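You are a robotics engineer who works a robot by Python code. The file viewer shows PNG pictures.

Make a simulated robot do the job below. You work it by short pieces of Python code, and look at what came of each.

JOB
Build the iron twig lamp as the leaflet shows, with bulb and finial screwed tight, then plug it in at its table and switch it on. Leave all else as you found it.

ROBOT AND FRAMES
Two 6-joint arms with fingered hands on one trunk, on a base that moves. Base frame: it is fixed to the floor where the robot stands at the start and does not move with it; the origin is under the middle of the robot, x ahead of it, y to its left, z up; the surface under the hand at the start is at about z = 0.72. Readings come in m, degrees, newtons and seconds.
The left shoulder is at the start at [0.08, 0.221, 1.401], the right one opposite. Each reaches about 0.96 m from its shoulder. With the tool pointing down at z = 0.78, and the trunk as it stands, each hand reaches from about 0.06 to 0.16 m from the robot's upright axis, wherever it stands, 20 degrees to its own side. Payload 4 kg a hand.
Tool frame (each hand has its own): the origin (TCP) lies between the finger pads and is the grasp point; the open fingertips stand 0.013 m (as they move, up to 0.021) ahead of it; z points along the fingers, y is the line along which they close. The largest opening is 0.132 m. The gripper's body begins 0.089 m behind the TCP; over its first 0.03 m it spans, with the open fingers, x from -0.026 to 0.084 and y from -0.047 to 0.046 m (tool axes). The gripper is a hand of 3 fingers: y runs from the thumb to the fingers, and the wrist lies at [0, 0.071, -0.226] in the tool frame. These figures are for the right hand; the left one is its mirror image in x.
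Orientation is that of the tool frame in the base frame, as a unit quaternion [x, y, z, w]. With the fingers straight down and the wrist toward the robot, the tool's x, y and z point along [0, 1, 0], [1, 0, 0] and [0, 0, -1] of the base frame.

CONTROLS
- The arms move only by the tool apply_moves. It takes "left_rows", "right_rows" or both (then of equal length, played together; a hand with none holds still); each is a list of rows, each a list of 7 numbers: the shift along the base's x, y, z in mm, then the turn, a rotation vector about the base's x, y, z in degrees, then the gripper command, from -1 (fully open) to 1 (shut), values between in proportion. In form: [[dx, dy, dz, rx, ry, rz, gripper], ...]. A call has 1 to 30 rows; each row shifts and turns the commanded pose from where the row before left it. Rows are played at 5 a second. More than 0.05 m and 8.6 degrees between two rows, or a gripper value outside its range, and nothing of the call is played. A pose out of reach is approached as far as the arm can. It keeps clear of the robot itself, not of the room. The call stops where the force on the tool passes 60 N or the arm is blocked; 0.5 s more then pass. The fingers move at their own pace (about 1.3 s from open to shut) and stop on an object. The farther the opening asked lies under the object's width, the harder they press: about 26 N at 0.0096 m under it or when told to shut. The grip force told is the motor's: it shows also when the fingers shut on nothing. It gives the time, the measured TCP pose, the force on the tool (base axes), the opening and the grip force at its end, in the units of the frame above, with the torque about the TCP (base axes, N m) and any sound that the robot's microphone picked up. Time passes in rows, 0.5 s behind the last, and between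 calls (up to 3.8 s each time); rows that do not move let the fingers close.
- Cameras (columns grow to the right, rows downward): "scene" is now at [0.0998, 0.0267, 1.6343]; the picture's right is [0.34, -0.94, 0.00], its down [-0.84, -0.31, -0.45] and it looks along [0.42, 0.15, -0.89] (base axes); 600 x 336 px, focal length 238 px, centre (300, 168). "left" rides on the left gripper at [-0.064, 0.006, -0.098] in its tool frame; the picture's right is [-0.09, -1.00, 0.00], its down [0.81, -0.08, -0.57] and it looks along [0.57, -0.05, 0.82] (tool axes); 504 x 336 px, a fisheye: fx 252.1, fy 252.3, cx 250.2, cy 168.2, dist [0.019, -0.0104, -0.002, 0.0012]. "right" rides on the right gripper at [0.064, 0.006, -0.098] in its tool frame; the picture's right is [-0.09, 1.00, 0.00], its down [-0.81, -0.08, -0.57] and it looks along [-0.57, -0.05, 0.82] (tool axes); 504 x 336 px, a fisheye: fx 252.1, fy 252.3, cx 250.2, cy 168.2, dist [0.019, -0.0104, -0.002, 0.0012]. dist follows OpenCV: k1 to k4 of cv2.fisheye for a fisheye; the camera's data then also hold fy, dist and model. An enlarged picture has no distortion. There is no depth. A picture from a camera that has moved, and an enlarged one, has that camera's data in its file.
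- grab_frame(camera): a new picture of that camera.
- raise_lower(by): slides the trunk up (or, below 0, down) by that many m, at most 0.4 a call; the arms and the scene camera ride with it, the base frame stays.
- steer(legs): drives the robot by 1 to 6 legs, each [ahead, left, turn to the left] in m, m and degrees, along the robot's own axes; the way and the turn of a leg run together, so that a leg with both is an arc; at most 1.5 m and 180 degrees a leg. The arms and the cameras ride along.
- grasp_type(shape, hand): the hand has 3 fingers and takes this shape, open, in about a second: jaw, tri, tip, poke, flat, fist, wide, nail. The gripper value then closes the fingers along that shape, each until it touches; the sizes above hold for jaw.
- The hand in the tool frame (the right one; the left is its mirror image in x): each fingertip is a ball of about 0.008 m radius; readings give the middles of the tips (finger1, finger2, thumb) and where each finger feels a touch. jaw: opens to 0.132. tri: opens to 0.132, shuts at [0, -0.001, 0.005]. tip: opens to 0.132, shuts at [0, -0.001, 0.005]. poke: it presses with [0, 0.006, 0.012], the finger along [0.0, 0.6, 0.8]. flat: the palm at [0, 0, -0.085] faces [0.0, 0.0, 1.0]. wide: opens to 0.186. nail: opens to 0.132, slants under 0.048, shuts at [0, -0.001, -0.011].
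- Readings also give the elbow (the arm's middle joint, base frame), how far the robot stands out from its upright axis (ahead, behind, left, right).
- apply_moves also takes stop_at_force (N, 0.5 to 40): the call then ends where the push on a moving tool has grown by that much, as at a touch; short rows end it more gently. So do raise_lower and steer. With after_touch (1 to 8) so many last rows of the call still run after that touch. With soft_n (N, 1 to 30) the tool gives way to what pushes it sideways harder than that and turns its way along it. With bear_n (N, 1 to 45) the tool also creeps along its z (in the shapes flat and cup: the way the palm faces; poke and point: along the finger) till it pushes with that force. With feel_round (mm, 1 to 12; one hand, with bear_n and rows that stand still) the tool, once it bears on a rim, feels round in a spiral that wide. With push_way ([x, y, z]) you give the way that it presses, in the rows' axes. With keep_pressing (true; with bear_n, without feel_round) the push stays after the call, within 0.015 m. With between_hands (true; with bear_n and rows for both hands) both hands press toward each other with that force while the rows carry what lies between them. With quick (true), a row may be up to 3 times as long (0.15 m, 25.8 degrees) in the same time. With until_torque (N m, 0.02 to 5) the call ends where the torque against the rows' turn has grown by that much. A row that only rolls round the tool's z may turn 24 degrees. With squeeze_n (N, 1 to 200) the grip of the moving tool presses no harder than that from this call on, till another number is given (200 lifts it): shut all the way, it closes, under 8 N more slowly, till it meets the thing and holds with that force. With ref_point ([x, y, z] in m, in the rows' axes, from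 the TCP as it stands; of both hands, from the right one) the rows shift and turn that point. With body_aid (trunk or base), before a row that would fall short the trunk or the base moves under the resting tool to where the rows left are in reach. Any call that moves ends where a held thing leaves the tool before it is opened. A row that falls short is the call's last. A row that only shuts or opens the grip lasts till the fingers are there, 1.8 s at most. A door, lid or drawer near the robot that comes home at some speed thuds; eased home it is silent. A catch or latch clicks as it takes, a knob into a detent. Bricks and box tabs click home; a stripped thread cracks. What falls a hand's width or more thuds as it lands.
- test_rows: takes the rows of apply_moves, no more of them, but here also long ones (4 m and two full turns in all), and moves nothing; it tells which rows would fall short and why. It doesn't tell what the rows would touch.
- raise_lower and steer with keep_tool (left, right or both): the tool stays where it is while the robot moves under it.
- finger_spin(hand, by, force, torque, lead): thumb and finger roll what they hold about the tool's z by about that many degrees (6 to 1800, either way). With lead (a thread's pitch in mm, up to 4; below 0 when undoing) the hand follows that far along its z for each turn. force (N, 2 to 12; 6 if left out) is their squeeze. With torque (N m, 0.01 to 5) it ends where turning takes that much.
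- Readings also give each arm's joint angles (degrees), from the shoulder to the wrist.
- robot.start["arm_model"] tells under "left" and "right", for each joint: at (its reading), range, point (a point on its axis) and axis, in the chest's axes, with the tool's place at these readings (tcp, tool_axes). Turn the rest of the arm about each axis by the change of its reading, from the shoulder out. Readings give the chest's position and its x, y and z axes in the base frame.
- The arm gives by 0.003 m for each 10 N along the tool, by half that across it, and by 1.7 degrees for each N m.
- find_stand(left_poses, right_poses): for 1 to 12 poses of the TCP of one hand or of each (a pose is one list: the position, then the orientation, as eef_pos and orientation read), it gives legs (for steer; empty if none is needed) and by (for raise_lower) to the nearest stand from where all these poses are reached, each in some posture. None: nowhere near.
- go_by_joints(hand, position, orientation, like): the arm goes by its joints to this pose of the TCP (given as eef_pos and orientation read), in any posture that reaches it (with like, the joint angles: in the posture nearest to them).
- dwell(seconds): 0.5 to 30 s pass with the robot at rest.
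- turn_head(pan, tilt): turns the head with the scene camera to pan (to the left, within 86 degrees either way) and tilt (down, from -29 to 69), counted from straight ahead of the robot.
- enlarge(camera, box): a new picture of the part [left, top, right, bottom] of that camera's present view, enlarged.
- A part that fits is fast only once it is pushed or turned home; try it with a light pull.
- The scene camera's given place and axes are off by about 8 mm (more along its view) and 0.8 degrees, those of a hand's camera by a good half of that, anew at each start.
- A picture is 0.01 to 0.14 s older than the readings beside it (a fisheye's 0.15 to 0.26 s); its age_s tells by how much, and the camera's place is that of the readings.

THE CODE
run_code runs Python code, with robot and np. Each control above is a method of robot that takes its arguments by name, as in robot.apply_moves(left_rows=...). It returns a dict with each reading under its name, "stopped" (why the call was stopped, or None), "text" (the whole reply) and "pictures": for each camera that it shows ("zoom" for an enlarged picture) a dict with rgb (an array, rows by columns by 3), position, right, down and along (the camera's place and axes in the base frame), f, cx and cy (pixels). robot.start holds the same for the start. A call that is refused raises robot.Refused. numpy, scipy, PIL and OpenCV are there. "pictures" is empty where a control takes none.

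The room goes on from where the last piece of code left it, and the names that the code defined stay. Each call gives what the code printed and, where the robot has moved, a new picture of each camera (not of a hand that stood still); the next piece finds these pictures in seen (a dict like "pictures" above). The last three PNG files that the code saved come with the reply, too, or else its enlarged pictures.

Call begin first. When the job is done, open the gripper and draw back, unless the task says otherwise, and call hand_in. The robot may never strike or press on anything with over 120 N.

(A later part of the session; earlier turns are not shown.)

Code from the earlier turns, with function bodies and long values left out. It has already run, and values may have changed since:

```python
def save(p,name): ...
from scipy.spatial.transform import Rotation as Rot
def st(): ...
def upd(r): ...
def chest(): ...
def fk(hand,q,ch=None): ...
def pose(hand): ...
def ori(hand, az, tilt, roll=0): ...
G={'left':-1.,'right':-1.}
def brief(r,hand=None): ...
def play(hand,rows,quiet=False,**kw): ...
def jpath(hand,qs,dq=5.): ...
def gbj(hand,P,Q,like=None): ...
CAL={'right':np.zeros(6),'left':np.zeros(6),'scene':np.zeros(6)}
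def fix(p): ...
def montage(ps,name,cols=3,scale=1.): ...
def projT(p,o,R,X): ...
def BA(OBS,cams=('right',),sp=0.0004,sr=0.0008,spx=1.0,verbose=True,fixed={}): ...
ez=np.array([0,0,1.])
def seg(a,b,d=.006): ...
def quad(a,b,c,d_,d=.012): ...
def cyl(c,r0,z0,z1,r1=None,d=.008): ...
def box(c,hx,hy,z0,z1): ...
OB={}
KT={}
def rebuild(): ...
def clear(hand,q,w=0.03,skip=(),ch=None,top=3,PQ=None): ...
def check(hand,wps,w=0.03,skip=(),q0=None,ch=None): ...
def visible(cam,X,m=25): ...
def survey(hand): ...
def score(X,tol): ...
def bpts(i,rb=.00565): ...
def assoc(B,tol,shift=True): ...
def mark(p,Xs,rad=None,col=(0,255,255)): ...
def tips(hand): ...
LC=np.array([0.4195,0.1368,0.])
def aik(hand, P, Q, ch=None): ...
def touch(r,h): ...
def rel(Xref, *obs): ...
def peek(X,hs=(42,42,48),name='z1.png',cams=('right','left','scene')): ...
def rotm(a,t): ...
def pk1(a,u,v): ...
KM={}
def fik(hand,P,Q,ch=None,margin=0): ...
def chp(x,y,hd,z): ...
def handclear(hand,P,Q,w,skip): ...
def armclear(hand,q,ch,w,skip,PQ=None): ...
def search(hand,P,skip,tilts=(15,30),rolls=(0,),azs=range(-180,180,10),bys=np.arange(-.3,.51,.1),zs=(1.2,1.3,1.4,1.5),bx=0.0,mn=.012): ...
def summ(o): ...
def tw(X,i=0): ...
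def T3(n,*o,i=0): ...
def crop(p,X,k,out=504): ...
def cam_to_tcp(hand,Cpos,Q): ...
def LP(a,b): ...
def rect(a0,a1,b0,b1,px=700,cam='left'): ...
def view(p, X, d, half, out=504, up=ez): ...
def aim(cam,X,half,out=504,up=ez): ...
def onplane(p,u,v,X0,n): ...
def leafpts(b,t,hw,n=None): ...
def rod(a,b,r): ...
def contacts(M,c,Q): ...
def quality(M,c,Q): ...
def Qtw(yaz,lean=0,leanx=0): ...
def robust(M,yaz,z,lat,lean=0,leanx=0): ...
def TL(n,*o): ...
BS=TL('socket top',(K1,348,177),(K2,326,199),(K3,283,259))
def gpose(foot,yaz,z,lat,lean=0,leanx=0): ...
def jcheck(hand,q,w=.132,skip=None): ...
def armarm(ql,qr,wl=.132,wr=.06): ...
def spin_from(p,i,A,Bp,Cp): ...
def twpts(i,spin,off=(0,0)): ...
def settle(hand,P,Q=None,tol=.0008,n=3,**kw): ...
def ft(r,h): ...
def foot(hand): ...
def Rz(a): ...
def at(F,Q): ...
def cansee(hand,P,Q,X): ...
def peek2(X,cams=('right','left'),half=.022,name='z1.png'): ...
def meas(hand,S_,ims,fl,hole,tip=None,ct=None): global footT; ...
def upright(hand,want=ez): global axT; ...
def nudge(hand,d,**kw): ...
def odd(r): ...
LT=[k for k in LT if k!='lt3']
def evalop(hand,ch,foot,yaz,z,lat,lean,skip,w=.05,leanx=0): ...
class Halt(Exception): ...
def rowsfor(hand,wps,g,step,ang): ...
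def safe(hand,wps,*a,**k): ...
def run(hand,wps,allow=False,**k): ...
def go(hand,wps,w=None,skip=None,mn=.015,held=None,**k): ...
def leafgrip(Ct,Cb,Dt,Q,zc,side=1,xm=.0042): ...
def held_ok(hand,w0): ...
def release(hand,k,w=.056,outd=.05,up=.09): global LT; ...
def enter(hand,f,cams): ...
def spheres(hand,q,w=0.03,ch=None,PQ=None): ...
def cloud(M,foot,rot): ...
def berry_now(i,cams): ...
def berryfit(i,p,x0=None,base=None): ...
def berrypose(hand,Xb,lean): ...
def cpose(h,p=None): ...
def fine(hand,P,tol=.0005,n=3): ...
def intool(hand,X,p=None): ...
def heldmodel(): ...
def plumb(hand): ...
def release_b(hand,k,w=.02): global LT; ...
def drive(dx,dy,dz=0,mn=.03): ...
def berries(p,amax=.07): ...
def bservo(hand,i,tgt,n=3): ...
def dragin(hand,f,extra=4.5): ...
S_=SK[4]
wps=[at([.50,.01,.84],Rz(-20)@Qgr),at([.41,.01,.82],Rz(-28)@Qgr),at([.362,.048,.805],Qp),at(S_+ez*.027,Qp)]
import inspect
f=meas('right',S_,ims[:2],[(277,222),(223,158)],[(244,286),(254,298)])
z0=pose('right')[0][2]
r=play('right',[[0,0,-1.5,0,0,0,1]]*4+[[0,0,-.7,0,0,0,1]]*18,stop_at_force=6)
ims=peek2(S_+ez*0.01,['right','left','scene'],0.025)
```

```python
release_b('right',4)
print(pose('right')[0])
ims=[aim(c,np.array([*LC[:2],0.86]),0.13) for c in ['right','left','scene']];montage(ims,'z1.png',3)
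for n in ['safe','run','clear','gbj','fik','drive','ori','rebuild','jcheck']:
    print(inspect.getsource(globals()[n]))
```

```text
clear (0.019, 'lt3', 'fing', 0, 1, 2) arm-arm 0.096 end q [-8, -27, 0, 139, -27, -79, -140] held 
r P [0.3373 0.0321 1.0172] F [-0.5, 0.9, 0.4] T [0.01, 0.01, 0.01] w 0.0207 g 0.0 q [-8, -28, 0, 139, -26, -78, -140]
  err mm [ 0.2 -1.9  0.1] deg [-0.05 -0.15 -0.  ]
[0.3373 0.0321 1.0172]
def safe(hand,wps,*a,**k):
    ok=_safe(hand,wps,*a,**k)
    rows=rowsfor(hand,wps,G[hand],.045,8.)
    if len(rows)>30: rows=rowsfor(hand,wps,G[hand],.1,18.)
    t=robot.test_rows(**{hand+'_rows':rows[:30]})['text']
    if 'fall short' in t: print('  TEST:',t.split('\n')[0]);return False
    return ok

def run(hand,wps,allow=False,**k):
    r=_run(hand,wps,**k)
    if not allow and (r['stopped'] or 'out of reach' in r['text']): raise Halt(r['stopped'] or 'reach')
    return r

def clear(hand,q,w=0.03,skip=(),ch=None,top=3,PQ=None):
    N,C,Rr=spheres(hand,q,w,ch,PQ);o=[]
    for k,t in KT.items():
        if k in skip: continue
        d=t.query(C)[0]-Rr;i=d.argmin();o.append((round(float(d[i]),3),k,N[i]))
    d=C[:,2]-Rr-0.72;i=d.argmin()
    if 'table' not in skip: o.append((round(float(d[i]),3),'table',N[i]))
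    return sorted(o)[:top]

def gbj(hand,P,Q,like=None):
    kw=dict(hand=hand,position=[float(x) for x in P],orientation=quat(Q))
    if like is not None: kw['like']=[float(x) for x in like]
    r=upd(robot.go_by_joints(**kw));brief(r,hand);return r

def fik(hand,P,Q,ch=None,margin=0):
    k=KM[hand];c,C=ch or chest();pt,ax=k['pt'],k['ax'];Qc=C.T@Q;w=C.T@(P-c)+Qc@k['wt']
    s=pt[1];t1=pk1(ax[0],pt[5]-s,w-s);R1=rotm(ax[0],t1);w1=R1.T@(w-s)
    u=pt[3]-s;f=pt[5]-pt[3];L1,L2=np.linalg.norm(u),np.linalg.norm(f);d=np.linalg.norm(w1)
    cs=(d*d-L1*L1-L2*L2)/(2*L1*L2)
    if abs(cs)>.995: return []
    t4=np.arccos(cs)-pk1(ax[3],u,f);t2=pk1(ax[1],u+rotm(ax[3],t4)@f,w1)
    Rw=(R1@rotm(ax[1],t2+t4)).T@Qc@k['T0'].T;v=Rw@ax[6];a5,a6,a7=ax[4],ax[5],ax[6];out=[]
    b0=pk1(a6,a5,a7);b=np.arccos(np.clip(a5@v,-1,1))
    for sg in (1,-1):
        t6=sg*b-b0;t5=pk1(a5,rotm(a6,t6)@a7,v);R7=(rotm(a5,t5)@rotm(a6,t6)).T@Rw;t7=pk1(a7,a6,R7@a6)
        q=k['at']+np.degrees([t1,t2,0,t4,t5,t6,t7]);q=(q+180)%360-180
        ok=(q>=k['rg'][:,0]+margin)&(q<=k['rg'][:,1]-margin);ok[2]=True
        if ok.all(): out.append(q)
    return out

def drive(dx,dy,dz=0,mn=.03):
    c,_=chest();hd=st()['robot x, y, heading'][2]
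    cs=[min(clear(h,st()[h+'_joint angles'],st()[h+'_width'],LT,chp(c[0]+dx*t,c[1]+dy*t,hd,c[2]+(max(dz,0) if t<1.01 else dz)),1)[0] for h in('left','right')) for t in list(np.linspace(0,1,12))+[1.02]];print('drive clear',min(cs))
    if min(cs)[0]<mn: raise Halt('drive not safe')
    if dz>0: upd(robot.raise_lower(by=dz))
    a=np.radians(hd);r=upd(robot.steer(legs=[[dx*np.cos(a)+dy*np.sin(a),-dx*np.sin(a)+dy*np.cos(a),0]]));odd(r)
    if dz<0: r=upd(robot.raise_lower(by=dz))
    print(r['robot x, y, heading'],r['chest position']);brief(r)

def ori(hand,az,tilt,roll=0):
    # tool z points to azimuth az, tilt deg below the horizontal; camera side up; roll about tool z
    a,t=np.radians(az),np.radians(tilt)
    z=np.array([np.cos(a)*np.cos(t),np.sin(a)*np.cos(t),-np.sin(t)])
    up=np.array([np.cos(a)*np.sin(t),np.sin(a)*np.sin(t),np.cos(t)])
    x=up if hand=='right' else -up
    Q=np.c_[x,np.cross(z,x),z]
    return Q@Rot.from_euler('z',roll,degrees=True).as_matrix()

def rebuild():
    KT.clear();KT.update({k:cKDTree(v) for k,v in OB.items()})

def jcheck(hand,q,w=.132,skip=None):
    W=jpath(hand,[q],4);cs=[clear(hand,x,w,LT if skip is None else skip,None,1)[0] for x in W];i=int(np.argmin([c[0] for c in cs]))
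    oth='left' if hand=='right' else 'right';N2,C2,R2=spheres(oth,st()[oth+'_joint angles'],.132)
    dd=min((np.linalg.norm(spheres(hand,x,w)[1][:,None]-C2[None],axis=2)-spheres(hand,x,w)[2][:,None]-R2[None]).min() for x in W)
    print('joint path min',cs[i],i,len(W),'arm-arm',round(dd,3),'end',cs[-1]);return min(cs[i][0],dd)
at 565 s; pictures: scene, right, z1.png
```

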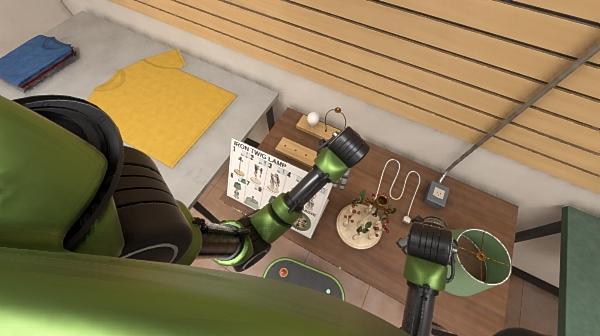

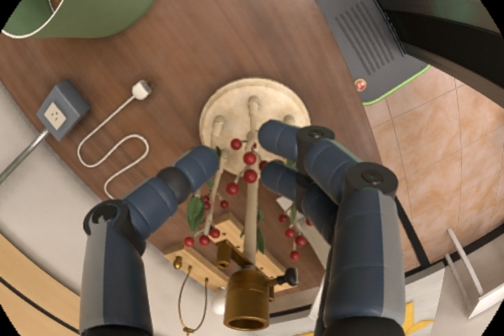

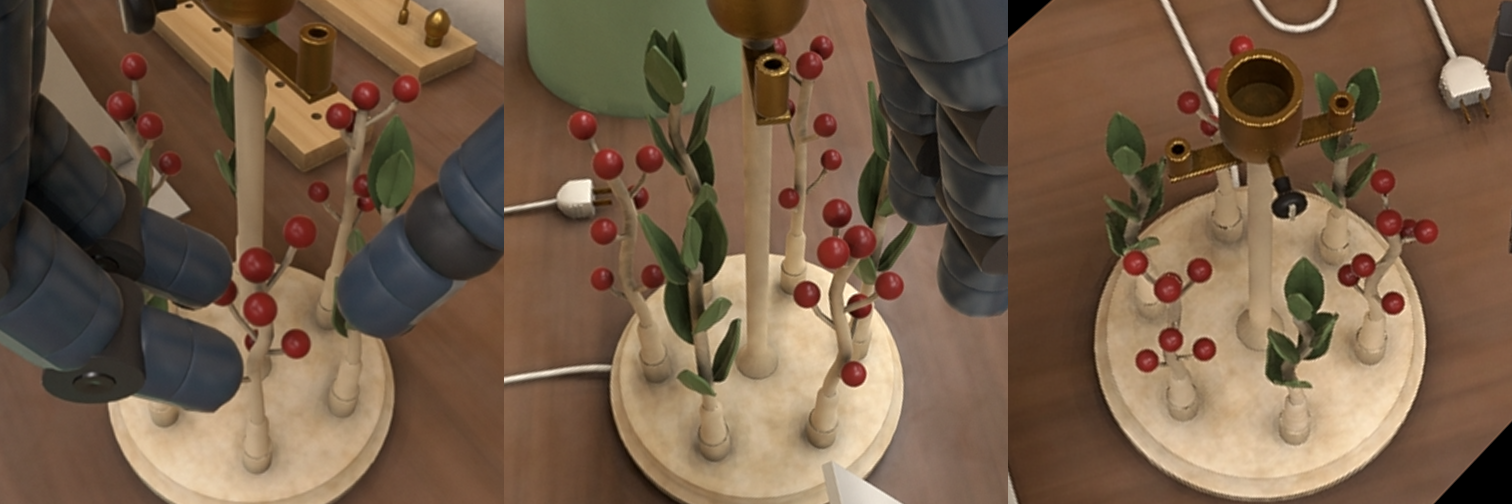

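```python
print(KM['left']['rg'],KM['left']['ax'],KM['left']['wt'],LT)
def azr(hand,P,ch,tilt=90,margin=3):
    out=[]
    for az in range(-180,180,10):
        s=[q for q in fik(hand,np.array(P),ori(hand,az,tilt),ch,margin) if q[5]<0]
        out.append('.' if not s else ('1' if s[0][6]>0 else '2'))
    return ''.join(out)
print('az -180..170')
for bx in (0.0,-0.1,-0.2):
  for by in (-0.08,0.1,0.27):
    for z in (1.5,1.58):
        print(bx,by,z,azr('left',[*BS[:2],1.11],chp(bx,by,0,z)),azr('right',[*BS[:2],1.11],chp(bx,by,0,z)))
for bx in (0.0,0.04,0.08):
    for z in (1.2,1.3,1.4):
        print('bulb',bx,z,azr('left',[.837,.497,.80],chp(bx,.27,0,z)))
```

```text
[[-107.  107.]
 [ -66.  124.]
 [   0.    0.]
 [   2.  147.]
 [-164.  164.]
 [-115.  115.]
 [-172.  172.]] [[-0.0038 -0.0021  1.    ]
 [ 0.6658 -0.7462  0.001 ]
 [ 0.      0.      0.    ]
 [ 0.6658 -0.7462  0.001 ]
 [-0.7452 -0.6648  0.0521]
 [ 0.568  -0.6737 -0.4727]
 [ 0.6388 -0.0012  0.7693]] [ 0.      0.0708 -0.2256] []
az -180..170
0.0 -0.08 1.5 ......................1111...2222... ......22222222..1111111.............
0.0 -0.08 1.58 ....................111111..2222222. .....222222222..111111111...........
0.0 0.1 1.5 ..................11111...22222..... .......22222..111111................
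0.0 0.1 1.58 .................1111111..2222222... .....2222222..11111111..............
0.0 0.27 1.5 ...............1111111..222222...... .....22222..11111...................
0.0 0.27 1.58 ..............11111111..22222222.... ...2222222..1111111.................
-0.1 -0.08 1.5 .....................11111...22222.. ....222222222..111111111............
-0.1 -0.08 1.58 ...................1111111..22222222 .222222222222..111111111111.........
-0.1 0.1 1.5 ..................111111..2222222... .....222222...111111................
-0.1 0.1 1.58 ................11111111..22222222.. ...222222222..11111111..............
-0.1 0.27 1.5 ...............1111111...2222222.... ....22222...111111..................
-0.1 0.27 1.58 .............1111111111..222222222.. ..22222222..1111111.................
-0.2 -0.08 1.5 ...................1111111...2222222 .....2222222..11111111..............
-0.2 -0.08 1.58 2.................11111111..22222222 .......222222.111111................
-0.2 0.1 1.5 .................1111111...2222222.. ...22222222..11111111...............
-0.2 0.1 1.58 ...............1111111111..222222222 .2222222222..1111111111.............
-0.2 0.27 1.5 .............1111111111..2222222222. ..2222222...1111111.................
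-0.2 0.27 1.58 .............1111111111..2222222222. .22222222..111111111................
bulb 0.0 1.2 .........................11.22......
bulb 0.0 1.3 ....................................
bulb 0.0 1.4 ....................................
bulb 0.04 1.2 .....................111111.222222..
bulb 0.04 1.3 ........................111.222.....
bulb 0.04 1.4 ....................................
bulb 0.08 1.2 22................111111111..2222222
bulb 0.08 1.3 ....................1111111.2222222.
bulb 0.08 1.4 ..........................1.2.......
at 565 s; pictures: none, as the robot has not moved
```

```python
print(pose('right'),pose('left'),chest()[0])
for P in [(0.40,-0.10,1.28),(0.45,-0.05,1.28),(0.5,-0.15,1.3)]:
  for az in (0,30,60):
    for tilt in (0,25,50):
        print(P,az,tilt,[np.round(q).astype(int).tolist() for q in fik('right',np.array(P),ori('right',az,tilt),None,3)])
for bx in (0.05,0.08):
  for by in (0.15,0.22,0.27):
    for z in (1.2,1.25,1.3):
        ch=chp(bx,by,0,z);o=[]
        for az in (110,120,135,150):
            for q in fik('left',np.array([.837,.497,.80]),ori('left',az,90),ch,3):
                if q[5]<0:o.append((az,int(q[3]),clear('left',q,.09,['bulb','rack2'],ch,1)[0]))
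        print(bx,by,z,o)
```

```text
(array([0.3373, 0.0321, 1.0172]), array([[-0.5633, -0.8254,  0.0386],
       [-0.8261,  0.5635, -0.0045],
       [-0.018 , -0.0344, -0.9992]])) (array([0.4894, 0.2853, 1.0502]), array([[ 0.0812, -0.9961,  0.0343],
       [-0.9957, -0.0827, -0.0425],
       [ 0.0451, -0.0307, -0.9985]])) [0.0038 0.2691 1.5002]
(0.4, -0.1, 1.28) 0 0 [[66, -17, 0, 139, -81, 104, -147], [66, -17, 0, 139, 99, -104, 33]]
(0.4, -0.1, 1.28) 0 25 []
(0.4, -0.1, 1.28) 0 50 []
(0.4, -0.1, 1.28) 30 0 []
(0.4, -0.1, 1.28) 30 25 []
(0.4, -0.1, 1.28) 30 50 []
(0.4, -0.1, 1.28) 60 0 []
(0.4, -0.1, 1.28) 60 25 []
(0.4, -0.1, 1.28) 60 50 []
(0.45, -0.05, 1.28) 0 0 [[49, -20, 0, 141, -91, 89, -149], [49, -20, 0, 141, 89, -89, 31]]
(0.45, -0.05, 1.28) 0 25 []
(0.45, -0.05, 1.28) 0 50 []
(0.45, -0.05, 1.28) 30 0 []
(0.45, -0.05, 1.28) 30 25 []
(0.45, -0.05, 1.28) 30 50 []
(0.45, -0.05, 1.28) 60 0 []
(0.45, -0.05, 1.28) 60 25 []
(0.45, -0.05, 1.28) 60 50 []
(0.5, -0.15, 1.3) 0 0 [[54, -1, 0, 128, -88, 93, -143], [54, -1, 0, 128, 92, -93, 37]]
(0.5, -0.15, 1.3) 0 25 [[51, 12, 0, 133, -99, 108, -111], [51, 12, 0, 133, 81, -108, 69]]
(0.5, -0.15, 1.3) 0 50 []
(0.5, -0.15, 1.3) 30 0 []
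(0.5, -0.15, 1.3) 30 25 []
(0.5, -0.15, 1.3) 30 50 []
(0.5, -0.15, 1.3) 60 0 []
(0.5, -0.15, 1.3) 60 25 []
(0.5, -0.15, 1.3) 60 50 []
0.05 0.15 1.2 [(110, 52, (-0.048, 'leaflet', 'elbow')), (120, 50, (-0.05, 'leaflet', 'elbow')), (135, 46, (-0.046, 'leaflet', 'elbow')), (150, 38, (-0.024, 'leaflet', 'elbow'))]
0.05 0.15 1.25 [(110, 44, (-0.025, 'leaflet', 'elbow')), (120, 42, (-0.018, 'leaflet', 'elbow')), (135, 37, (-0.0, 'leaflet', 'elbow')), (150, 24, (-0.008, 'harp', 'fing'))]
0.05 0.15 1.3 [(110, 32, (0.015, 'harp', 'neck')), (120, 29, (0.014, 'harp', 'palm'))]
0.05 0.22 1.2 [(110, 55, (-0.05, 'leaflet', 'elbow')), (120, 53, (-0.047, 'leaflet', 'elbow')), (135, 48, (-0.048, 'leaflet', 'elbow')), (150, 40, (-0.031, 'leaflet', 'elbow'))]
0.05 0.22 1.25 [(110, 48, (-0.036, 'leaflet', 'elbow')), (120, 46, (-0.028, 'leaflet', 'elbow')), (135, 40, (-0.01, 'leaflet', 'elbow')), (150, 28, (-0.008, 'harp', 'fing'))]
0.05 0.22 1.3 [(110, 37, (0.009, 'leaflet', 'elbow')), (120, 34, (0.014, 'harp', 'palm')), (135, 23, (0.004, 'harp', 'fing'))]
0.05 0.27 1.2 [(110, 55, (-0.053, 'leaflet', 'elbow')), (120, 53, (-0.048, 'leaflet', 'elbow')), (135, 47, (-0.045, 'leaflet', 'elbow')), (150, 39, (-0.027, 'leaflet', 'elbow'))]
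0.05 0.27 1.25 [(110, 48, (-0.038, 'leaflet', 'elbow')), (120, 46, (-0.03, 'leaflet', 'elbow')), (135, 39, (-0.009, 'leaflet', 'elbow')), (150, 26, (-0.008, 'harp', 'fing'))]
0.05 0.27 1.3 [(110, 38, (0.007, 'leaflet', 'elbow')), (120, 34, (0.014, 'harp', 'palm')), (135, 21, (0.004, 'harp', 'fing'))]
0.08 0.15 1.2 [(120, 62, (-0.067, 'leaflet', 'elbow')), (135, 59, (-0.074, 'leaflet', 'elbow')), (150, 53, (-0.067, 'leaflet', 'elbow'))]
0.08 0.15 1.25 [(110, 58, (-0.043, 'leaflet', 'elbow')), (120, 56, (-0.043, 'leaflet', 'elbow')), (135, 52, (-0.039, 'leaflet', 'elbow')), (150, 46, (-0.023, 'leaflet', 'elbow'))]
0.08 0.15 1.3 [(110, 49, (-0.015, 'leaflet', 'elbow')), (120, 48, (-0.009, 'leaflet', 'elbow')), (135, 43, (0.004, 'harp', 'fing')), (150, 35, (-0.008, 'harp', 'fing'))]
0.08 0.22 1.2 [(110, 66, (-0.063, 'leaflet', 'elbow')), (120, 65, (-0.065, 'leaflet', 'elbow')), (135, 61, (-0.067, 'leaflet', 'elbow')), (150, 55, (-0.073, 'leaflet', 'elbow'))]
0.08 0.22 1.25 [(110, 60, (-0.052, 'leaflet', 'elbow')), (120, 59, (-0.046, 'leaflet', 'elbow')), (135, 54, (-0.041, 'leaflet', 'elbow')), (150, 48, (-0.028, 'leaflet', 'elbow'))]
0.08 0.22 1.3 [(110, 53, (-0.025, 'leaflet', 'elbow')), (120, 51, (-0.019, 'leaflet', 'elbow')), (135, 46, (-0.003, 'leaflet', 'elbow')), (150, 37, (-0.008, 'harp', 'fing'))]
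0.08 0.27 1.2 [(110, 66, (-0.06, 'leaflet', 'elbow')), (120, 64, (-0.062, 'leaflet', 'elbow')), (135, 60, (-0.066, 'leaflet', 'elbow')), (150, 54, (-0.069, 'leaflet', 'elbow'))]
0.08 0.27 1.25 [(110, 61, (-0.054, 'leaflet', 'elbow')), (120, 59, (-0.048, 'leaflet', 'elbow')), (135, 54, (-0.039, 'leaflet', 'elbow')), (150, 47, (-0.025, 'leaflet', 'elbow'))]
0.08 0.27 1.3 [(110, 53, (-0.027, 'leaflet', 'elbow')), (120, 51, (-0.02, 'leaflet', 'elbow')), (135, 45, (-0.002, 'leaflet', 'elbow')), (150, 36, (-0.008, 'harp', 'fing'))]
at 565 s; pictures: none, as the robot has not moved
```

```python
print({k:v for k,v in st().items() if k not in('pictures','text')})
print(robot.start['text'][:2500])
def leanQ(hand,azc,dirn,lean):
    # top-down with camera toward azc, then fingers swung by lean deg toward azimuth dirn
    a=np.radians(dirn);ax=np.array([np.sin(a),-np.cos(a),0])
    return Rot.from_rotvec(ax*np.radians(lean)).as_matrix()@ori(hand,azc,90)
print(leanQ('left',120,0,20)[:,2])
res=[]
for lean in (0,10,20):
  best=[]
  for hd in (0,-15,-30):
   for bx in (0.03,0.06,0.08):
    for by in (0.1,0.2,0.3):
     for z in (1.3,1.35,1.4,1.45,1.5):
        ch=chp(bx,by,hd,z)
        for az in (50,70,110,120):
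            Q=leanQ('left',az,5,lean)
            for q in fik('left',np.array([.837,.497,.80]),Q,ch,3):
                if q[5]<0 and q[3]>30: best.append((clear('left',q,.09,['bulb','rack2','harp','table','fin'],ch,1)[0],hd,bx,by,z,az,np.round(q).astype(int).tolist()))
  best.sort(key=lambda t:-t[0][0]);print('lean',lean)
  for b in best[:6]: print('  ',b)
  print('  hd0',[b for b in best if b[1]==0][:3])
```

```text
{'stopped': None, 'clock': 564.6, 'left_eef_pos': [0.4894, 0.2853, 1.0502], 'left_orientation': [0.735, -0.677, 0.027, 0.004], 'left_contact_force': [0.4, -1.2, 0.1], 'left_torque': [0.0, 0.04, -0.02], 'left_width': 0.1317, 'left_grasp_force': 0.0, 'left_shape': 'jaw', 'left_fingertips': [[-0.0125, 0.0739, 0.0052], [0.0123, 0.0747, 0.0048], [0.0002, -0.0748, 0.005]], 'left_joint angles': [-31.4, 5.1, 0.0, 115.9, -21.4, -84.2, -148.0], 'left_elbow': [0.143, 0.4522, 1.1297], 'right_eef_pos': [0.3373, 0.0321, 1.0172], 'right_orientation': [-0.467, 0.884, -0.011, 0.016], 'right_contact_force': [-0.5, 0.9, 0.4], 'right_torque': [0.01, 0.01, 0.01], 'right_width': 0.0207, 'right_grasp_force': 0.0, 'right_shape': 'jaw', 'right_fingertips': [[0.0121, 0.0182, 0.0052], [-0.0122, 0.0186, 0.0048], [-0.0007, -0.0188, 0.0035]], 'right_joint angles': [-7.7, -28.3, 0.0, 139.4, -26.5, -78.2, -139.8], 'right_elbow': [-0.0623, 0.0289, 1.1514], "right joints allow a turn about the tool's z of": [50.0, -20.0], 'trunk travel left (down, up)': [-0.753, 0.087], 'robot x, y, heading': [0.003, 0.2696, 0.0], 'stands out': [0.575, 0.29, 0.319, 0.312], 'chest position': [0.0038, 0.2691, 1.5002], 'chest axes': [[1.0, 0.0011, -0.0011], [-0.0011, 1.0, 0.0004], [0.0011, -0.0004, 1.0]], 'head pan, tilt': [20.1, 63.0]}
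clock: 0.0
left_eef_pos: [0.5295, 0.6841, 0.9842]
left_orientation: [0.707, 0.707, -0.001, 0.001]
left_contact_force: [-0.1, -0.1, 0.3]
left_torque: [0.0, 0.0, 0.0]
left_width: 0.132
left_grasp_force: 0.1
left_shape: jaw
left_fingertips: [[-0.0122, 0.0736, 0.0053], [0.0118, 0.0749, 0.0051], [0.0001, -0.0748, 0.0035]]
left_joint angles: [41.7, 63.9, 0.0, 22.8, -28.3, -115.8, -47.6]
left_elbow: [0.3456, 0.4556, 1.2711]
right_eef_pos: [0.6665, 0.0208, 0.986]
right_orientation: [0.707, 0.707, -0.002, 0.0]
right_contact_force: [0.6, 0.0, 0.0]
right_torque: [-0.01, 0.02, -0.02]
right_width: 0.132
right_grasp_force: 0.0
right_shape: jaw
right_fingertips: [[0.012, 0.0744, 0.0046], [-0.0114, 0.0742, 0.0056], [0.0003, -0.0745, 0.0036]]
right_joint angles: [-20.2, 72.9, 0.0, 4.2, 14.1, -114.6, 21.7]
right_elbow: [0.4272, -0.0926, 1.328]
trunk travel left (down, up): [-0.654, 0.186]
robot x, y, heading: [0.002, 0.0016, -0.1]
stands out: [0.8, 0.29, 0.741, 0.31]
chest position: [0.0061, 0.003, 1.4011]
chest axes: [[1.0, 0.0, -0.0038], [0.0, 1.0, -0.0021], [0.0038, 0.0021, 1.0]]
head pan, tilt: [20.1, 63.1]
[ 0.342   0.     -0.9397]
lean 0
   ((0.05, 'wall', 'fing'), -15, 0.06, 0.2, 1.4, 120, [22, 38, 0, 40, -22, -43, -145])
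   ((0.05, 'wall', 'fing'), -15, 0.08, 0.1, 1.4, 120, [32, 39, 0, 39, -13, -40, -159])
   ((0.05, 'wall', 'fing'), -15, 0.08, 0.3, 1.45, 120, [12, 37, 0, 33, -33, -40, -127])
   ((0.05, 'wall', 'fing'), -30, 0.06, 0.1, 1.4, 120, [51, 36, 0, 45, -9, -41, -167])
   ((0.05, 'wall', 'fing'), -30, 0.06, 0.2, 1.45, 120, [42, 32, 0, 41, -20, -37, -150])
   ((0.05, 'wall', 'fing'), -30, 0.06, 0.3, 1.45, 120, [31, 30, 0, 46, -27, -43, -137])
  hd0 [((0.041, 'leaflet', 'elbow'), 0, 0.08, 0.3, 1.35, 50, [2, 46, 0, 34, 33, -53, 124]), ((0.034, 'leaflet', 'elbow'), 0, 0.06, 0.1, 1.3, 120, [13, 53, 0, 30, -16, -45, -155]), ((0.034, 'leaflet', 'elbow'), 0, 0.08, 0.2, 1.35, 70, [9, 45, 0, 37, 25, -49, 139])]
lean 10
   ((0.058, 'wall', 'fing'), -15, 0.06, 0.2, 1.45, 120, [22, 35, 0, 35, -34, -26, -131])
   ((0.058, 'wall', 'fing'), -15, 0.06, 0.3, 1.45, 120, [12, 34, 0, 37, -43, -33, -116])
   ((0.058, 'wall', 'fing'), -15, 0.08, 0.1, 1.45, 120, [33, 35, 0, 34, -18, -21, -152])
   ((0.058, 'wall', 'fing'), -30, 0.03, 0.2, 1.45, 120, [41, 32, 0, 40, -26, -26, -141])
   ((0.058, 'wall', 'fing'), -30, 0.06, 0.1, 1.45, 120, [52, 32, 0, 40, -7, -23, -165])
   ((0.058, 'wall', 'fing'), -30, 0.06, 0.2, 1.5, 120, [42, 31, 0, 31, -37, -18, -130])
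  hd0 [((0.049, 'leaflet', 'fore'), 0, 0.08, 0.3, 1.4, 50, [2, 40, 0, 36, 40, -41, 112]), ((0.045, 'leaflet', 'fore'), 0, 0.08, 0.3, 1.4, 120, [-6, 38, 0, 37, -40, -38, -119]), ((0.044, 'leaflet', 'fore'), 0, 0.08, 0.2, 1.4, 70, [10, 38, 0, 37, 35, -35, 127])]
lean 20
   ((0.061, 'wall', 'tip'), -15, 0.08, 0.3, 1.5, 120, [11, 29, 0, 31, -79, -24, -77])
   ((0.061, 'wall', 'tip'), -30, 0.06, 0.2, 1.5, 120, [43, 24, 0, 39, -60, -11, -105])
   ((0.06, 'leaflet', 'fore'), -30, 0.03, 0.1, 1.45, 120, [52, 34, 0, 33, -8, -8, -162])
   ((0.058, 'wall', 'tip'), -30, 0.06, 0.3, 1.5, 50, [40, 24, 0, 40, 65, -34, 78])
   ((0.058, 'wall', 'tip'), -30, 0.08, 0.1, 1.45, 50, [62, 32, 0, 37, 62, -54, 70])
   ((0.058, 'wall', 'tip'), -30, 0.08, 0.2, 1.5, 50, [52, 27, 0, 36, 67, -44, 68])
  hd0 [((0.05, 'leaflet', 'fore'), 0, 0.08, 0.3, 1.45, 70, [0, 35, 0, 30, 57, -13, 108]), ((0.032, 'leaflet', 'fore'), 0, 0.08, 0.1, 1.4, 70, [20, 38, 0, 33, 60, -33, 96]), ((0.024, 'leaflet', 'fore'), 0, 0.06, 0.3, 1.4, 50, [2, 37, 0, 37, 50, -33, 100])]
at 565 s; pictures: none, as the robot has not moved
```

```python
print({k:(v.min(0).round(3).tolist(),v.max(0).round(3).tolist()) for k,v in OB.items()})
print(CAL)
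```

```text
{'leaflet': ([0.32, 0.292, 0.72], [0.536, 0.731, 0.98]), 'base': ([0.332, 0.049, 0.74], [0.508, 0.224, 0.767]), 'stem': ([0.373, 0.094, 0.75], [0.439, 0.179, 1.043]), 'rack': ([0.59, 0.25, 0.732], [0.71, 0.607, 0.745]), 'rack2': ([0.765, 0.256, 0.732], [0.875, 0.544, 0.745]), 'bulb': ([0.805, 0.467, 0.76], [0.865, 0.527, 0.84]), 'fin': ([0.792, 0.279, 0.745], [0.814, 0.301, 0.78]), 'harp': ([0.808, 0.33, 0.75], [0.823, 0.445, 0.93]), 'shade': ([0.292, -0.377, 0.72], [0.532, -0.137, 0.885]), 'outlet': ([0.616, -0.198, 0.741], [0.714, -0.112, 0.762]), 'wall': ([0.796, -0.693, 0.72], [1.024, 1.093, 1.68]), 'lt0': ([0.46, 0.107, 0.767], [0.505, 0.15, 0.945]), 'lt1': ([0.44, 0.17, 0.767], [0.476, 0.204, 0.959]), 'lt2': ([0.373, 0.173, 0.767], [0.418, 0.218, 0.945]), 'lt3': ([0.34, 0.127, 0.767], [0.374, 0.164, 0.959]), 'lt4': ([0.358, 0.066, 0.767], [0.403, 0.108, 0.945]), 'lt5': ([0.425, 0.061, 0.767], [0.462, 0.095, 0.959])}
{'right': array([ 0.0057, -0.0015, -0.0035,  0.0079,  0.0001, -0.0077]), 'left': array([ 0.0034,  0.0034, -0.0065, -0.0048, -0.0004,  0.0032]), 'scene': array([ 0.0018,  0.0009, -0.0058,  0.0071, -0.0006, -0.0162])}
at 565 s; pictures: none, as the robot has not moved
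```

```python
def camof(hand):
    s=1 if hand=='right' else -1
    return np.array([s*.064,.006,-.098]),np.array([-s*.57,-.05,.82])
def obspose(hand,X,az,el,dist,off=0,roll=0):
    # camera at dist from X, looking along azimuth az, el below horizontal; the target lies 'off' deg above the picture's middle
    a,e=np.radians(az),np.radians(el);d=np.array([np.cos(a)*np.cos(e),np.sin(a)*np.cos(e),-np.sin(e)])
    Q=ori(hand,az,el+off-35);Q=Rot.from_rotvec(d*np.radians(roll)).as_matrix()@Q
    return np.array(X)-d*dist-Q@camof(hand)[0],Q
for (bx,by,hd) in [(-.12,.10,-25),(-.08,.15,0),(-.1,.1,0)]:
  ch=chp(bx,by,hd,1.58);print(bx,by,hd,azr('left',[*BS[:2],1.11],ch))
  for az in (20,40,60,80):
    for roll in (0,-45,45,90,-90):
        P,Q=obspose('right',BS,az,22,.21,15,roll)
        s=[(np.round(q).astype(int).tolist(),clear('right',q,.132,[],ch,1)[0]) for q in fik('right',P,Q,ch,5) if q[5]<0]
        if s: print('  ',az,roll,P.round(3),s)
```

```text
-0.12 0.1 -25 .................11111111..2222222..
   20 0 [0.325 0.108 1.055] [([-44, -8, 0, 80, 108, -43, -24], (0.077, 'stem', 'tip'))]
   20 -45 [0.333 0.089 1.058] [([-35, -6, 0, 91, 57, -60, -17], (0.063, 'stem', 'tip'))]
   20 90 [0.329 0.132 1.085] [([-73, -2, 0, 80, -125, -53, -66], (0.056, 'stem', 'tip'))]
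   20 -90 [0.343 0.08  1.074] [([-38, -3, 0, 101, 19, -75, -24], (0.072, 'stem', 'tip'))]
   40 0 [0.34  0.077 1.055] [([-27, 1, 0, 70, 92, -78, -17], (0.073, 'stem', 'tip'))]
   40 -45 [0.354 0.062 1.058] [([-23, 7, 0, 76, 59, -86, -35], (0.067, 'stem', 'tip'))]
   40 45 [0.333 0.093 1.066] [([-40, -6, 0, 75, 131, -56, -4], (0.067, 'stem', 'tip'))]
   40 -90 [0.367 0.057 1.074] [([-28, 8, 0, 89, 28, -86, -53], (0.071, 'lt4', 'tip'))]
   60 0 [0.365 0.054 1.055] [([-20, 21, 0, 44, 82, -103, -25], (0.074, 'stem', 'tip'))]
   60 -45 [0.384 0.044 1.058] [([-20, 27, 0, 47, 53, -101, -56], (0.078, 'lt4', 'tip'))]
   60 45 [0.353 0.066 1.066] [([-25, 5, 0, 63, 112, -85, 13], (0.06, 'stem', 'tip'))]
   60 90 [0.353 0.074 1.085] [([-35, -6, 0, 85, 132, -45, 43], (0.07, 'stem', 'tip'))]
   60 -90 [0.397 0.044 1.074] [([-24, 23, 0, 68, 30, -92, -77], (0.066, 'stem', 'tip'))]
   80 90 [0.379 0.055 1.085] [([-23, 7, 0, 69, 115, -73, 61], (0.064, 'stem', 'tip'))]
-0.08 0.15 0 ................11111111..22222222..
   20 0 [0.325 0.108 1.055] [([-15, -30, 0, 96, 110, -49, -29], (0.077, 'stem', 'tip'))]
   20 -45 [0.333 0.089 1.058] [([1, -28, 0, 108, 60, -67, -28], (0.063, 'stem', 'tip'))]
   20 90 [0.329 0.132 1.085] [([-64, -21, 0, 97, -117, -68, -74], (0.056, 'stem', 'tip'))]
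   20 -90 [0.343 0.08  1.074] [([-6, -26, 0, 121, 22, -74, -33], (0.072, 'stem', 'tip'))]
   40 0 [0.34  0.077 1.055] [([13, -19, 0, 89, 87, -92, -18], (0.073, 'stem', 'tip'))]
   40 -45 [0.354 0.062 1.058] [([15, -14, 0, 98, 57, -98, -42], (0.067, 'stem', 'tip'))]
   40 45 [0.333 0.093 1.066] [([-7, -27, 0, 92, 127, -66, -3], (0.067, 'stem', 'tip'))]
   40 -90 [0.367 0.057 1.074] [([7, -14, 0, 112, 29, -92, -62], (0.071, 'lt4', 'tip'))]
   60 45 [0.353 0.066 1.066] [([15, -15, 0, 84, 107, -98, 18], (0.06, 'stem', 'tip'))]
   60 90 [0.353 0.074 1.085] [([2, -27, 0, 101, 126, -57, 48], (0.07, 'stem', 'tip'))]
   60 -90 [0.397 0.044 1.074] [([10, 1, 0, 97, 30, -103, -81], (0.066, 'stem', 'tip'))]
   80 90 [0.379 0.055 1.085] [([16, -13, 0, 91, 111, -85, 68], (0.064, 'stem', 'tip'))]
   80 -90 [0.43  0.042 1.074] [([8, 16, 0, 78, 27, -108, -99], (0.067, 'lt5', 'tip'))]
-0.1 0.1 0 ................11111111..22222222..
   20 0 [0.325 0.108 1.055] [([-29, -25, 0, 93, 119, -37, -34], (0.077, 'stem', 'tip'))]
   20 -45 [0.333 0.089 1.058] [([-13, -24, 0, 105, 58, -56, -18], (0.063, 'stem', 'tip'))]
   20 45 [0.323 0.126 1.066] [([-54, -20, 0, 87, -156, -45, -75], (0.065, 'stem', 'tip'))]
   20 90 [0.329 0.132 1.085] [([-65, -13, 0, 91, -116, -68, -76], (0.056, 'stem', 'tip'))]
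   20 -90 [0.343 0.08  1.074] [([-17, -21, 0, 118, 17, -72, -21], (0.072, 'stem', 'tip'))]
   40 0 [0.34  0.077 1.055] [([0, -17, 0, 88, 92, -80, -18], (0.073, 'stem', 'tip'))]
   40 -45 [0.354 0.062 1.058] [([4, -12, 0, 96, 58, -89, -36], (0.067, 'stem', 'tip'))]
   40 45 [0.333 0.093 1.066] [([-21, -23, 0, 89, 138, -54, -12], (0.067, 'stem', 'tip'))]
   40 90 [0.336 0.101 1.085] [([-45, -25, 0, 100, -148, -40, -41], (0.061, 'stem', 'tip'))]
   40 -90 [0.367 0.057 1.074] [([-2, -11, 0, 109, 28, -88, -53], (0.071, 'lt4', 'tip'))]
   60 0 [0.365 0.054 1.055] [([9, -1, 0, 73, 82, -108, -18], (0.074, 'stem', 'tip'))]
   60 -45 [0.384 0.044 1.058] [([8, 5, 0, 79, 54, -109, -50], (0.078, 'lt4', 'tip'))]
   60 45 [0.353 0.066 1.066] [([3, -13, 0, 82, 111, -87, 15], (0.06, 'stem', 'tip'))]
   60 90 [0.353 0.074 1.085] [([-12, -24, 0, 99, 136, -46, 37], (0.07, 'stem', 'tip'))]
   60 -90 [0.397 0.044 1.074] [([3, 3, 0, 95, 30, -99, -75], (0.066, 'stem', 'tip'))]
   80 90 [0.379 0.055 1.085] [([6, -12, 0, 90, 113, -75, 64], (0.064, 'stem', 'tip'))]
   80 -90 [0.43  0.042 1.074] [([2, 19, 0, 74, 28, -104, -94], (0.067, 'lt5', 'tip'))]
at 565 s; pictures: none, as the robot has not moved
```

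```python
for q in ([-20,-15,0,120,60,-70,-10],[-25,-5,0,125,50,-70,-30],[-25,0,0,120,85,-70,-17],[-30,-5,0,125,85,-60,-17]):
    P,Q,_=fk('right',np.array(q,float));print(q,P.round(3),Q[:,2].round(2),Q[:,0].round(2));jcheck('right',q,.03)
```

```text
[-20, -15, 0, 120, 60, -70, -10] [0.45  0.351 1.152] [0.65 0.76 0.08] [-0.54  0.38  0.75]
joint path min (-0.01, 'stem', 'fing') 10 33 arm-arm -0.03 end (0.091, 'stem', 'wrist')
[-25, -5, 0, 125, 50, -70, -30] [0.452 0.403 1.268] [0.4  0.86 0.31] [-0.91  0.33  0.24]
joint path min (-0.006, 'stem', 'fing') 5 28 arm-arm -0.067 end (0.152, 'stem', 'fore')
[-25, 0, 0, 120, 85, -70, -17] [0.441 0.411 1.353] [0.37 0.75 0.55] [-0.72 -0.14  0.68]
joint path min (-0.006, 'stem', 'fing') 5 31 arm-arm -0.079 end (0.137, 'stem', 'fore')
[-30, -5, 0, 125, 85, -60, -17] [0.415 0.41  1.367] [0.43 0.68 0.6 ] [-0.71 -0.15  0.69]
joint path min (-0.006, 'stem', 'fing') 4 31 arm-arm -0.064 end (0.158, 'stem', 'fore')
at 565 s; pictures: none, as the robot has not moved
```

```python
def jc(hand,qs,w=.132,ch=None):
    W=jpath(hand,qs,4);cs=[clear(hand,x,w,LT,ch,1)[0] for x in W];i=int(np.argmin([c[0] for c in cs]))
    oth='left' if hand=='right' else 'right'
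    aa=min(armarm(x,st()['right_joint angles'],w,st()['right_width']) if hand=='left' else armarm(st()['left_joint angles'],x,st()['left_width'],w) for x in W)
    print('min',cs[i],i,len(W),'aa',aa,'end',cs[-1]);return min(cs[i][0],aa)
q1_=[-45,-12,0,130,-26,-78,-140]
for q in (q1_,[-60,-12,0,125,20,-75,-80],[-60,-12,0,120,70,-70,-17]):
    P,Q,_=fk('right',np.array(q,float));print(q,P.round(3),Q[:,2].round(2),Q[:,0].round(2))
jc('right',[q1_],.03)
jc('right',[q1_,[-60,-12,0,125,20,-75,-80],[-60,-12,0,120,70,-70,-17]],.03)
```

```text
[-45, -12, 0, 130, -26, -78, -140] [0.373 0.273 1.04 ] [ 0.12  0.11 -0.99] [ 0.07 -0.99 -0.11]
[-60, -12, 0, 125, 20, -75, -80] [0.155 0.487 1.103] [-0.5   0.82 -0.3 ] [-0.62 -0.57 -0.54]
[-60, -12, 0, 120, 70, -70, -17] [0.156 0.528 1.211] [-0.07  0.96  0.26] [-0.63 -0.25  0.74]
min (-0.006, 'stem', 'tip') 4 10 aa -0.016 end (0.069, 'leaflet', 'tip')
min (-0.006, 'stem', 'tip') 4 41 aa -0.089 end (0.204, 'stem', 'fore')
at 565 s; pictures: none, as the robot has not moved
```

```python
q1_=[20,-12,0,135,-26,-78,-140];q2_=[35,-12,0,125,30,-75,-80];q3_=[35,-12,0,120,75,-70,-17]
for q in (q1_,q2_,q3_):
    P,Q,_=fk('right',np.array(q,float));print(q,P.round(3),Q[:,2].round(2),Q[:,0].round(2))
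jc('right',[q1_],.03)
jc('right',[q1_,q2_,q3_],.03);jc('right',[q1_,q3_],.03)
```

```text
[20, -12, 0, 135, -26, -78, -140] [ 0.414 -0.125  1.075] [ 0.23 -0.08 -0.97] [-0.86 -0.48 -0.17]
[35, -12, 0, 125, 30, -75, -80] [ 0.517 -0.039  1.129] [ 0.84  0.51 -0.15] [-0.51  0.7  -0.49]
[35, -12, 0, 120, 75, -70, -17] [ 0.55  -0.067  1.225] [ 0.95 -0.01  0.31] [-0.25  0.59  0.77]
min (0.083, 'stem', 'tip') 0 7 aa 0.148 end (0.179, 'shade', 'tip')
min (0.083, 'stem', 'tip') 0 38 aa 0.148 end (0.187, 'stem', 'neck')
min (0.083, 'stem', 'tip') 0 38 aa 0.148 end (0.187, 'stem', 'neck')
at 565 s; pictures: none, as the robot has not moved
```

```python
for q in (q1_,q3_):
    P,Q,_=fk('right',np.array(q,float));r=gbj('right',P,Q,q);odd(r)
def stand(x,y,hd,z,mn=.03,dry=False,held=None):
    x0,y0,h0=st()['robot x, y, heading'];z0=chest()[0][2];zz=max(z,z0)
    S=[(x0,y0,h0,z0+(zz-z0)*t) for t in(0,.5,1)]+[(x0,y0,h0+(hd-h0)*t,zz) for t in np.linspace(0,1,8)]+[(x0+(x-x0)*t,y0+(y-y0)*t,hd,zz) for t in np.linspace(0,1,12)]+[(x,y,hd,zz+(z-zz)*t) for t in np.linspace(0,1,5)]
    cs=[min(clear(h,st()[h+'_joint angles'],st()[h+'_width'],LT,chp(*s),1)[0]+(h,i) for h in('left','right')) for i,s in enumerate(S)];print('stand clear',min(cs));m=min(cs)[0]
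    if held is not None:
        hand,pts=held;hw=(9,)
        for i,s in enumerate(S):
            P,Q,_=fk(hand,np.array(st()[hand+'_joint angles'],float),chp(*s));C=P+pts[:,:3]@Q.T
            for kk,t in KT.items():
                if kk not in LT: hw=min(hw,(round(float((t.query(C)[0]-pts[:,3]).min()),3),kk,i))
        print('held',hw);m=min(m,hw[0])
    if dry: return m
    if m<mn: raise Halt('stand not safe')
    if z-z0>.004: odd(upd(robot.raise_lower(by=float(z-z0))))
    if abs(hd-h0)>1.5: odd(upd(robot.steer(legs=[[0,0,float(hd-h0)]])))
    x0,y0,h0=st()['robot x, y, heading'];a=np.radians(h0);dx,dy=x-x0,y-y0
    if np.hypot(dx,dy)>.004: odd(upd(robot.steer(legs=[[float(dx*np.cos(a)+dy*np.sin(a)),float(-dx*np.sin(a)+dy*np.cos(a)),0]])))
    if z-z0<-.004: odd(upd(robot.raise_lower(by=float(z-chest()[0][2]))))
    print(st()['robot x, y, heading'],st()['chest position']);brief(st())
P_,Q_=pose('left')
wps=[((0.50,0.30,1.10),leanQ('left',100,0,8)),((0.60,0.50,1.17),leanQ('left',120,10,30))]
safe('left',wps,.132)
```

```text
r P [ 0.4157 -0.1269  1.075 ] F [-0.1, -0.2, 0.4] T [-0.02, 0.02, -0.01] w 0.0207 g 0.0 q [21, -12, 0, 136, -25, -78, -141]
Traceback (most recent call last):
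  File "code151", line 2, in <module>
    P,Q,_=fk('right',np.array(q,float));r=gbj('right',P,Q,q);odd(r)
                                          ~~~^^^^^^^^^^^^^^^
  File "code12", line 6, in gbj
    r=upd(robot.go_by_joints(**kw));brief(r,hand);return r
          ~~~~~~~~~~~~~~~~~~^^^^^^
Refused: it found no way there; nothing moved
at 566 s; pictures: scene, right
```

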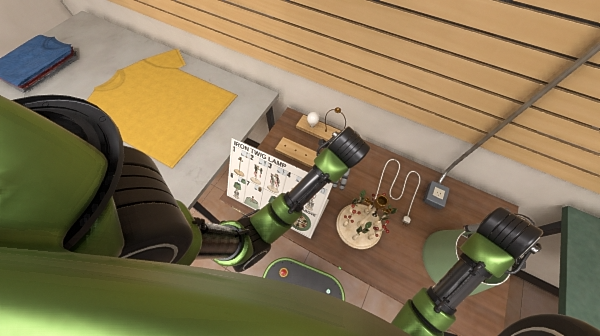

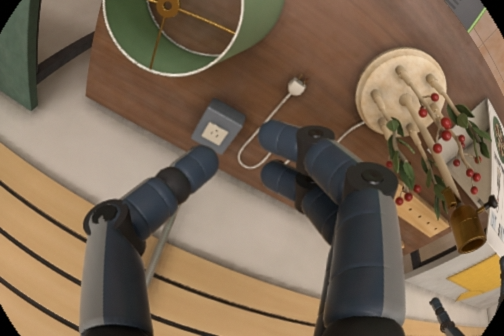

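```python
def jgo(hand,qs,mn=.03,w=None,**k):
    if jc(hand,qs,w or max(st()[hand+'_width'],.02))<mn: raise Halt('joint path not safe')
    W=jpath(hand,qs,5);wps=[fk(hand,x)[:2] for x in W];k.setdefault('step',.045);k.setdefault('ang',8.)
    rows=rowsfor(hand,wps,G[hand],.045,8.)
    t=robot.test_rows(**{hand+'_rows':rows[:30]})['text']
    if 'fall short' in t: print(t.split('\n')[0]);raise Halt('short')
    return run(hand,wps,**k)
def stand(x,y,hd,z,mn=.03,dry=False,held=None):
    x0,y0,h0=st()['robot x, y, heading'];z0=chest()[0][2];zz=max(z,z0)
    S=[(x0,y0,h0,z0+(zz-z0)*t) for t in(0,.5,1)]+[(x0,y0,h0+(hd-h0)*t,zz) for t in np.linspace(0,1,8)]+[(x0+(x-x0)*t,y0+(y-y0)*t,hd,zz) for t in np.linspace(0,1,12)]+[(x,y,hd,zz+(z-zz)*t) for t in np.linspace(0,1,5)]
    cs=[min(clear(h,st()[h+'_joint angles'],st()[h+'_width'],LT,chp(*s),1)[0]+(h,i) for h in('left','right')) for i,s in enumerate(S)];print('stand clear',min(cs));m=min(cs)[0]
    if held is not None:
        hand,pts=held;hw=(9,)
        for i,s in enumerate(S):
            P,Q,_=fk(hand,np.array(st()[hand+'_joint angles'],float),chp(*s));C=P+pts[:,:3]@Q.T
            for kk,t in KT.items():
                if kk not in LT: hw=min(hw,(round(float((t.query(C)[0]-pts[:,3]).min()),3),kk,i))
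        print('held',hw);m=min(m,hw[0])
    if dry: return m
    if m<mn: raise Halt('stand not safe')
    if z-z0>.004: odd(upd(robot.raise_lower(by=float(z-z0))))
    if abs(hd-h0)>1.5: odd(upd(robot.steer(legs=[[0,0,float(hd-h0)]])))
    x0,y0,h0=st()['robot x, y, heading'];a=np.radians(h0);dx,dy=x-x0,y-y0
    if np.hypot(dx,dy)>.004: odd(upd(robot.steer(legs=[[float(dx*np.cos(a)+dy*np.sin(a)),float(-dx*np.sin(a)+dy*np.cos(a)),0]])))
    if z-z0<-.004: odd(upd(robot.raise_lower(by=float(z-chest()[0][2]))))
    print(st()['robot x, y, heading'],st()['chest position']);brief(st())
jgo('right',[q3_])
wps=[((0.50,0.30,1.10),leanQ('left',100,0,8)),((0.60,0.50,1.17),leanQ('left',120,10,30))]
safe('left',wps,.132)
```

```text
min (0.133, 'stem', 'fing') 9 31 aa 0.22 end (0.187, 'stem', 'neck')
r P [ 0.549  -0.067   1.2251] F [0.9, -0.7, -0.6] T [-0.01, -0.01, -0.01] w 0.0207 g 0.1 q [36, -12, 0, 120, 76, -71, -17]
  err mm [-1.5  0.6 -0.1] deg [0.37 0.11 0.14]
clear (0.068, 'leaflet', 'tip', 0, 1, 4) arm-arm 0.226 end q [-6, 6, 0, 125, -30, -69, -146] held
at 572 s; pictures: scene, right
```

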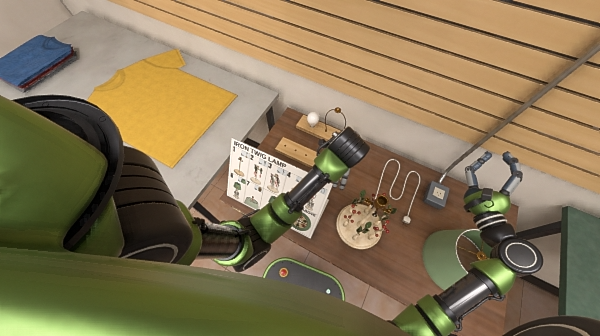

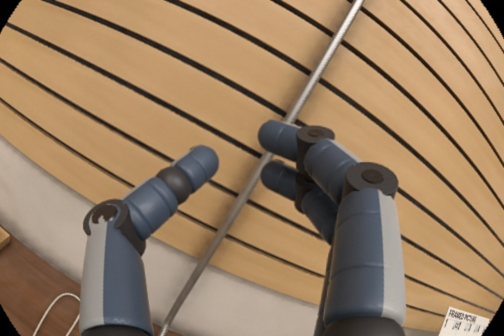

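```python
go('left',wps,w=.132,mn=.04)
stand(.06,.22,-25,1.5,dry=True);stand(.06,.22,-25,1.42,dry=True)
for z in (1.38,1.42,1.46):
    ch=chp(.06,.22,-25,z)
    for nm,P in (('bulb',[.837,.497,.80]),('above',[.837,.497,.90]),('harp',[.815,.372,.92]),('fin',[.803,.29,.77])):
        print(z,nm,azr('left',P,ch),[ (int(q[3]),clear('left',q,.09,['bulb','rack2','table','fin','harp'],ch,1)[0]) for q in fik('left',np.array(P),ori('left',120,90),ch,3) if q[5]<0])
```

```text
clear (0.068, 'leaflet', 'tip', 0, 1, 4) arm-arm 0.226 end q [-6, 6, 0, 125, -30, -69, -146] held 
l P [0.5985 0.5002 1.1691] F [-0.3, 0.3, 0.9] T [0.0, 0.0, 0.01] w 0.1317 g 0.0 q [-7, 6, 0, 127, -30, -69, -146]
  err mm [-1.5  0.2 -0.9] deg [ 0.06 -0.37 -0.2 ]
stand clear (0.134, 'leaflet', 'elbow', 'left', 27)
stand clear (0.075, 'leaflet', 'elbow', 'left', 27)
1.38 bulb 2...................11111111.2222222 [(58, (0.006, 'leaflet', 'elbow'))]
1.38 above 22222...........111111111111.2222222 [(74, (0.022, 'leaflet', 'elbow'))]
1.38 harp 22...............111111111..22222222 [(83, (0.013, 'leaflet', 'elbow'))]
1.38 fin 2...............1111111111.222222222 [(58, (-0.014, 'leaflet', 'elbow'))]
1.42 bulb ......................111111.222222. [(47, (0.047, 'leaflet', 'elbow'))]
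1.42 above 2222.............11111111111.2222222 [(69, (0.05, 'wall', 'fing'))]
1.42 harp 222............11111111111..22222222 [(78, (0.04, 'leaflet', 'elbow'))]
1.42 fin ...................1111111.2222222.. [(48, (0.029, 'leaflet', 'elbow'))]
1.46 bulb .........................111.222.... [(32, (0.05, 'wall', 'fing'))]
1.46 above 22.................111111111.2222222 [(62, (0.05, 'wall', 'fing'))]
1.46 harp 22222.........1111111111111.22222222 [(72, (0.056, 'wall', 'fing'))]
1.46 fin .....................11111.22222.... [(30, (0.058, 'wall', 'fing'))]
at 575 s; pictures: scene, left
```

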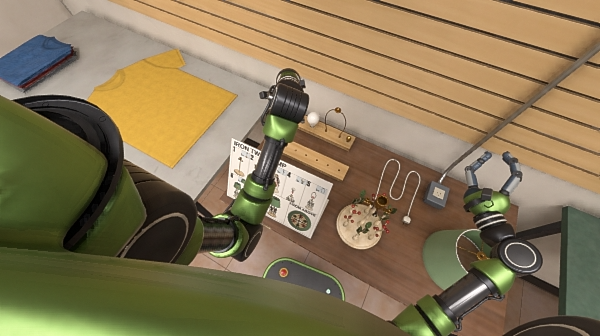

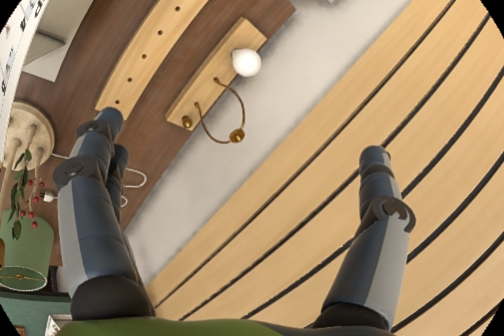

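```python
RC=np.array([.82,.40,.82])
a1=aim('left',RC,.15,900);save(a1,'a1.png')
stand(.06,.22,-25,1.45)
print(pose('left'))
```

```text
stand clear (0.095, 'leaflet', 'elbow', 'left', 27)
[0.0635, 0.2244, -25.0] [0.0607, 0.2213, 1.4497]
l P [0.6964 0.1814 1.1201] F [-0.4, -0.1, 0.2] T [0.0, 0.0, -0.01] w 0.1317 g 0.1 q [-7, 5, 0, 127, -30, -69, -146]
r P [ 0.4123 -0.3121  1.176 ] F [-0.2, -0.1, -0.4] T [0.0, -0.01, 0.01] w 0.0207 g 0.1 q [36, -13, 0, 121, 76, -71, -17]
(array([0.6964, 0.1814, 1.1201]), array([[ 0.0378, -0.872 ,  0.488 ],
       [-0.984 , -0.1177, -0.134 ],
       [ 0.1743, -0.4751, -0.8625]]))
at 580 s; pictures: scene, right, left, a1.png
```

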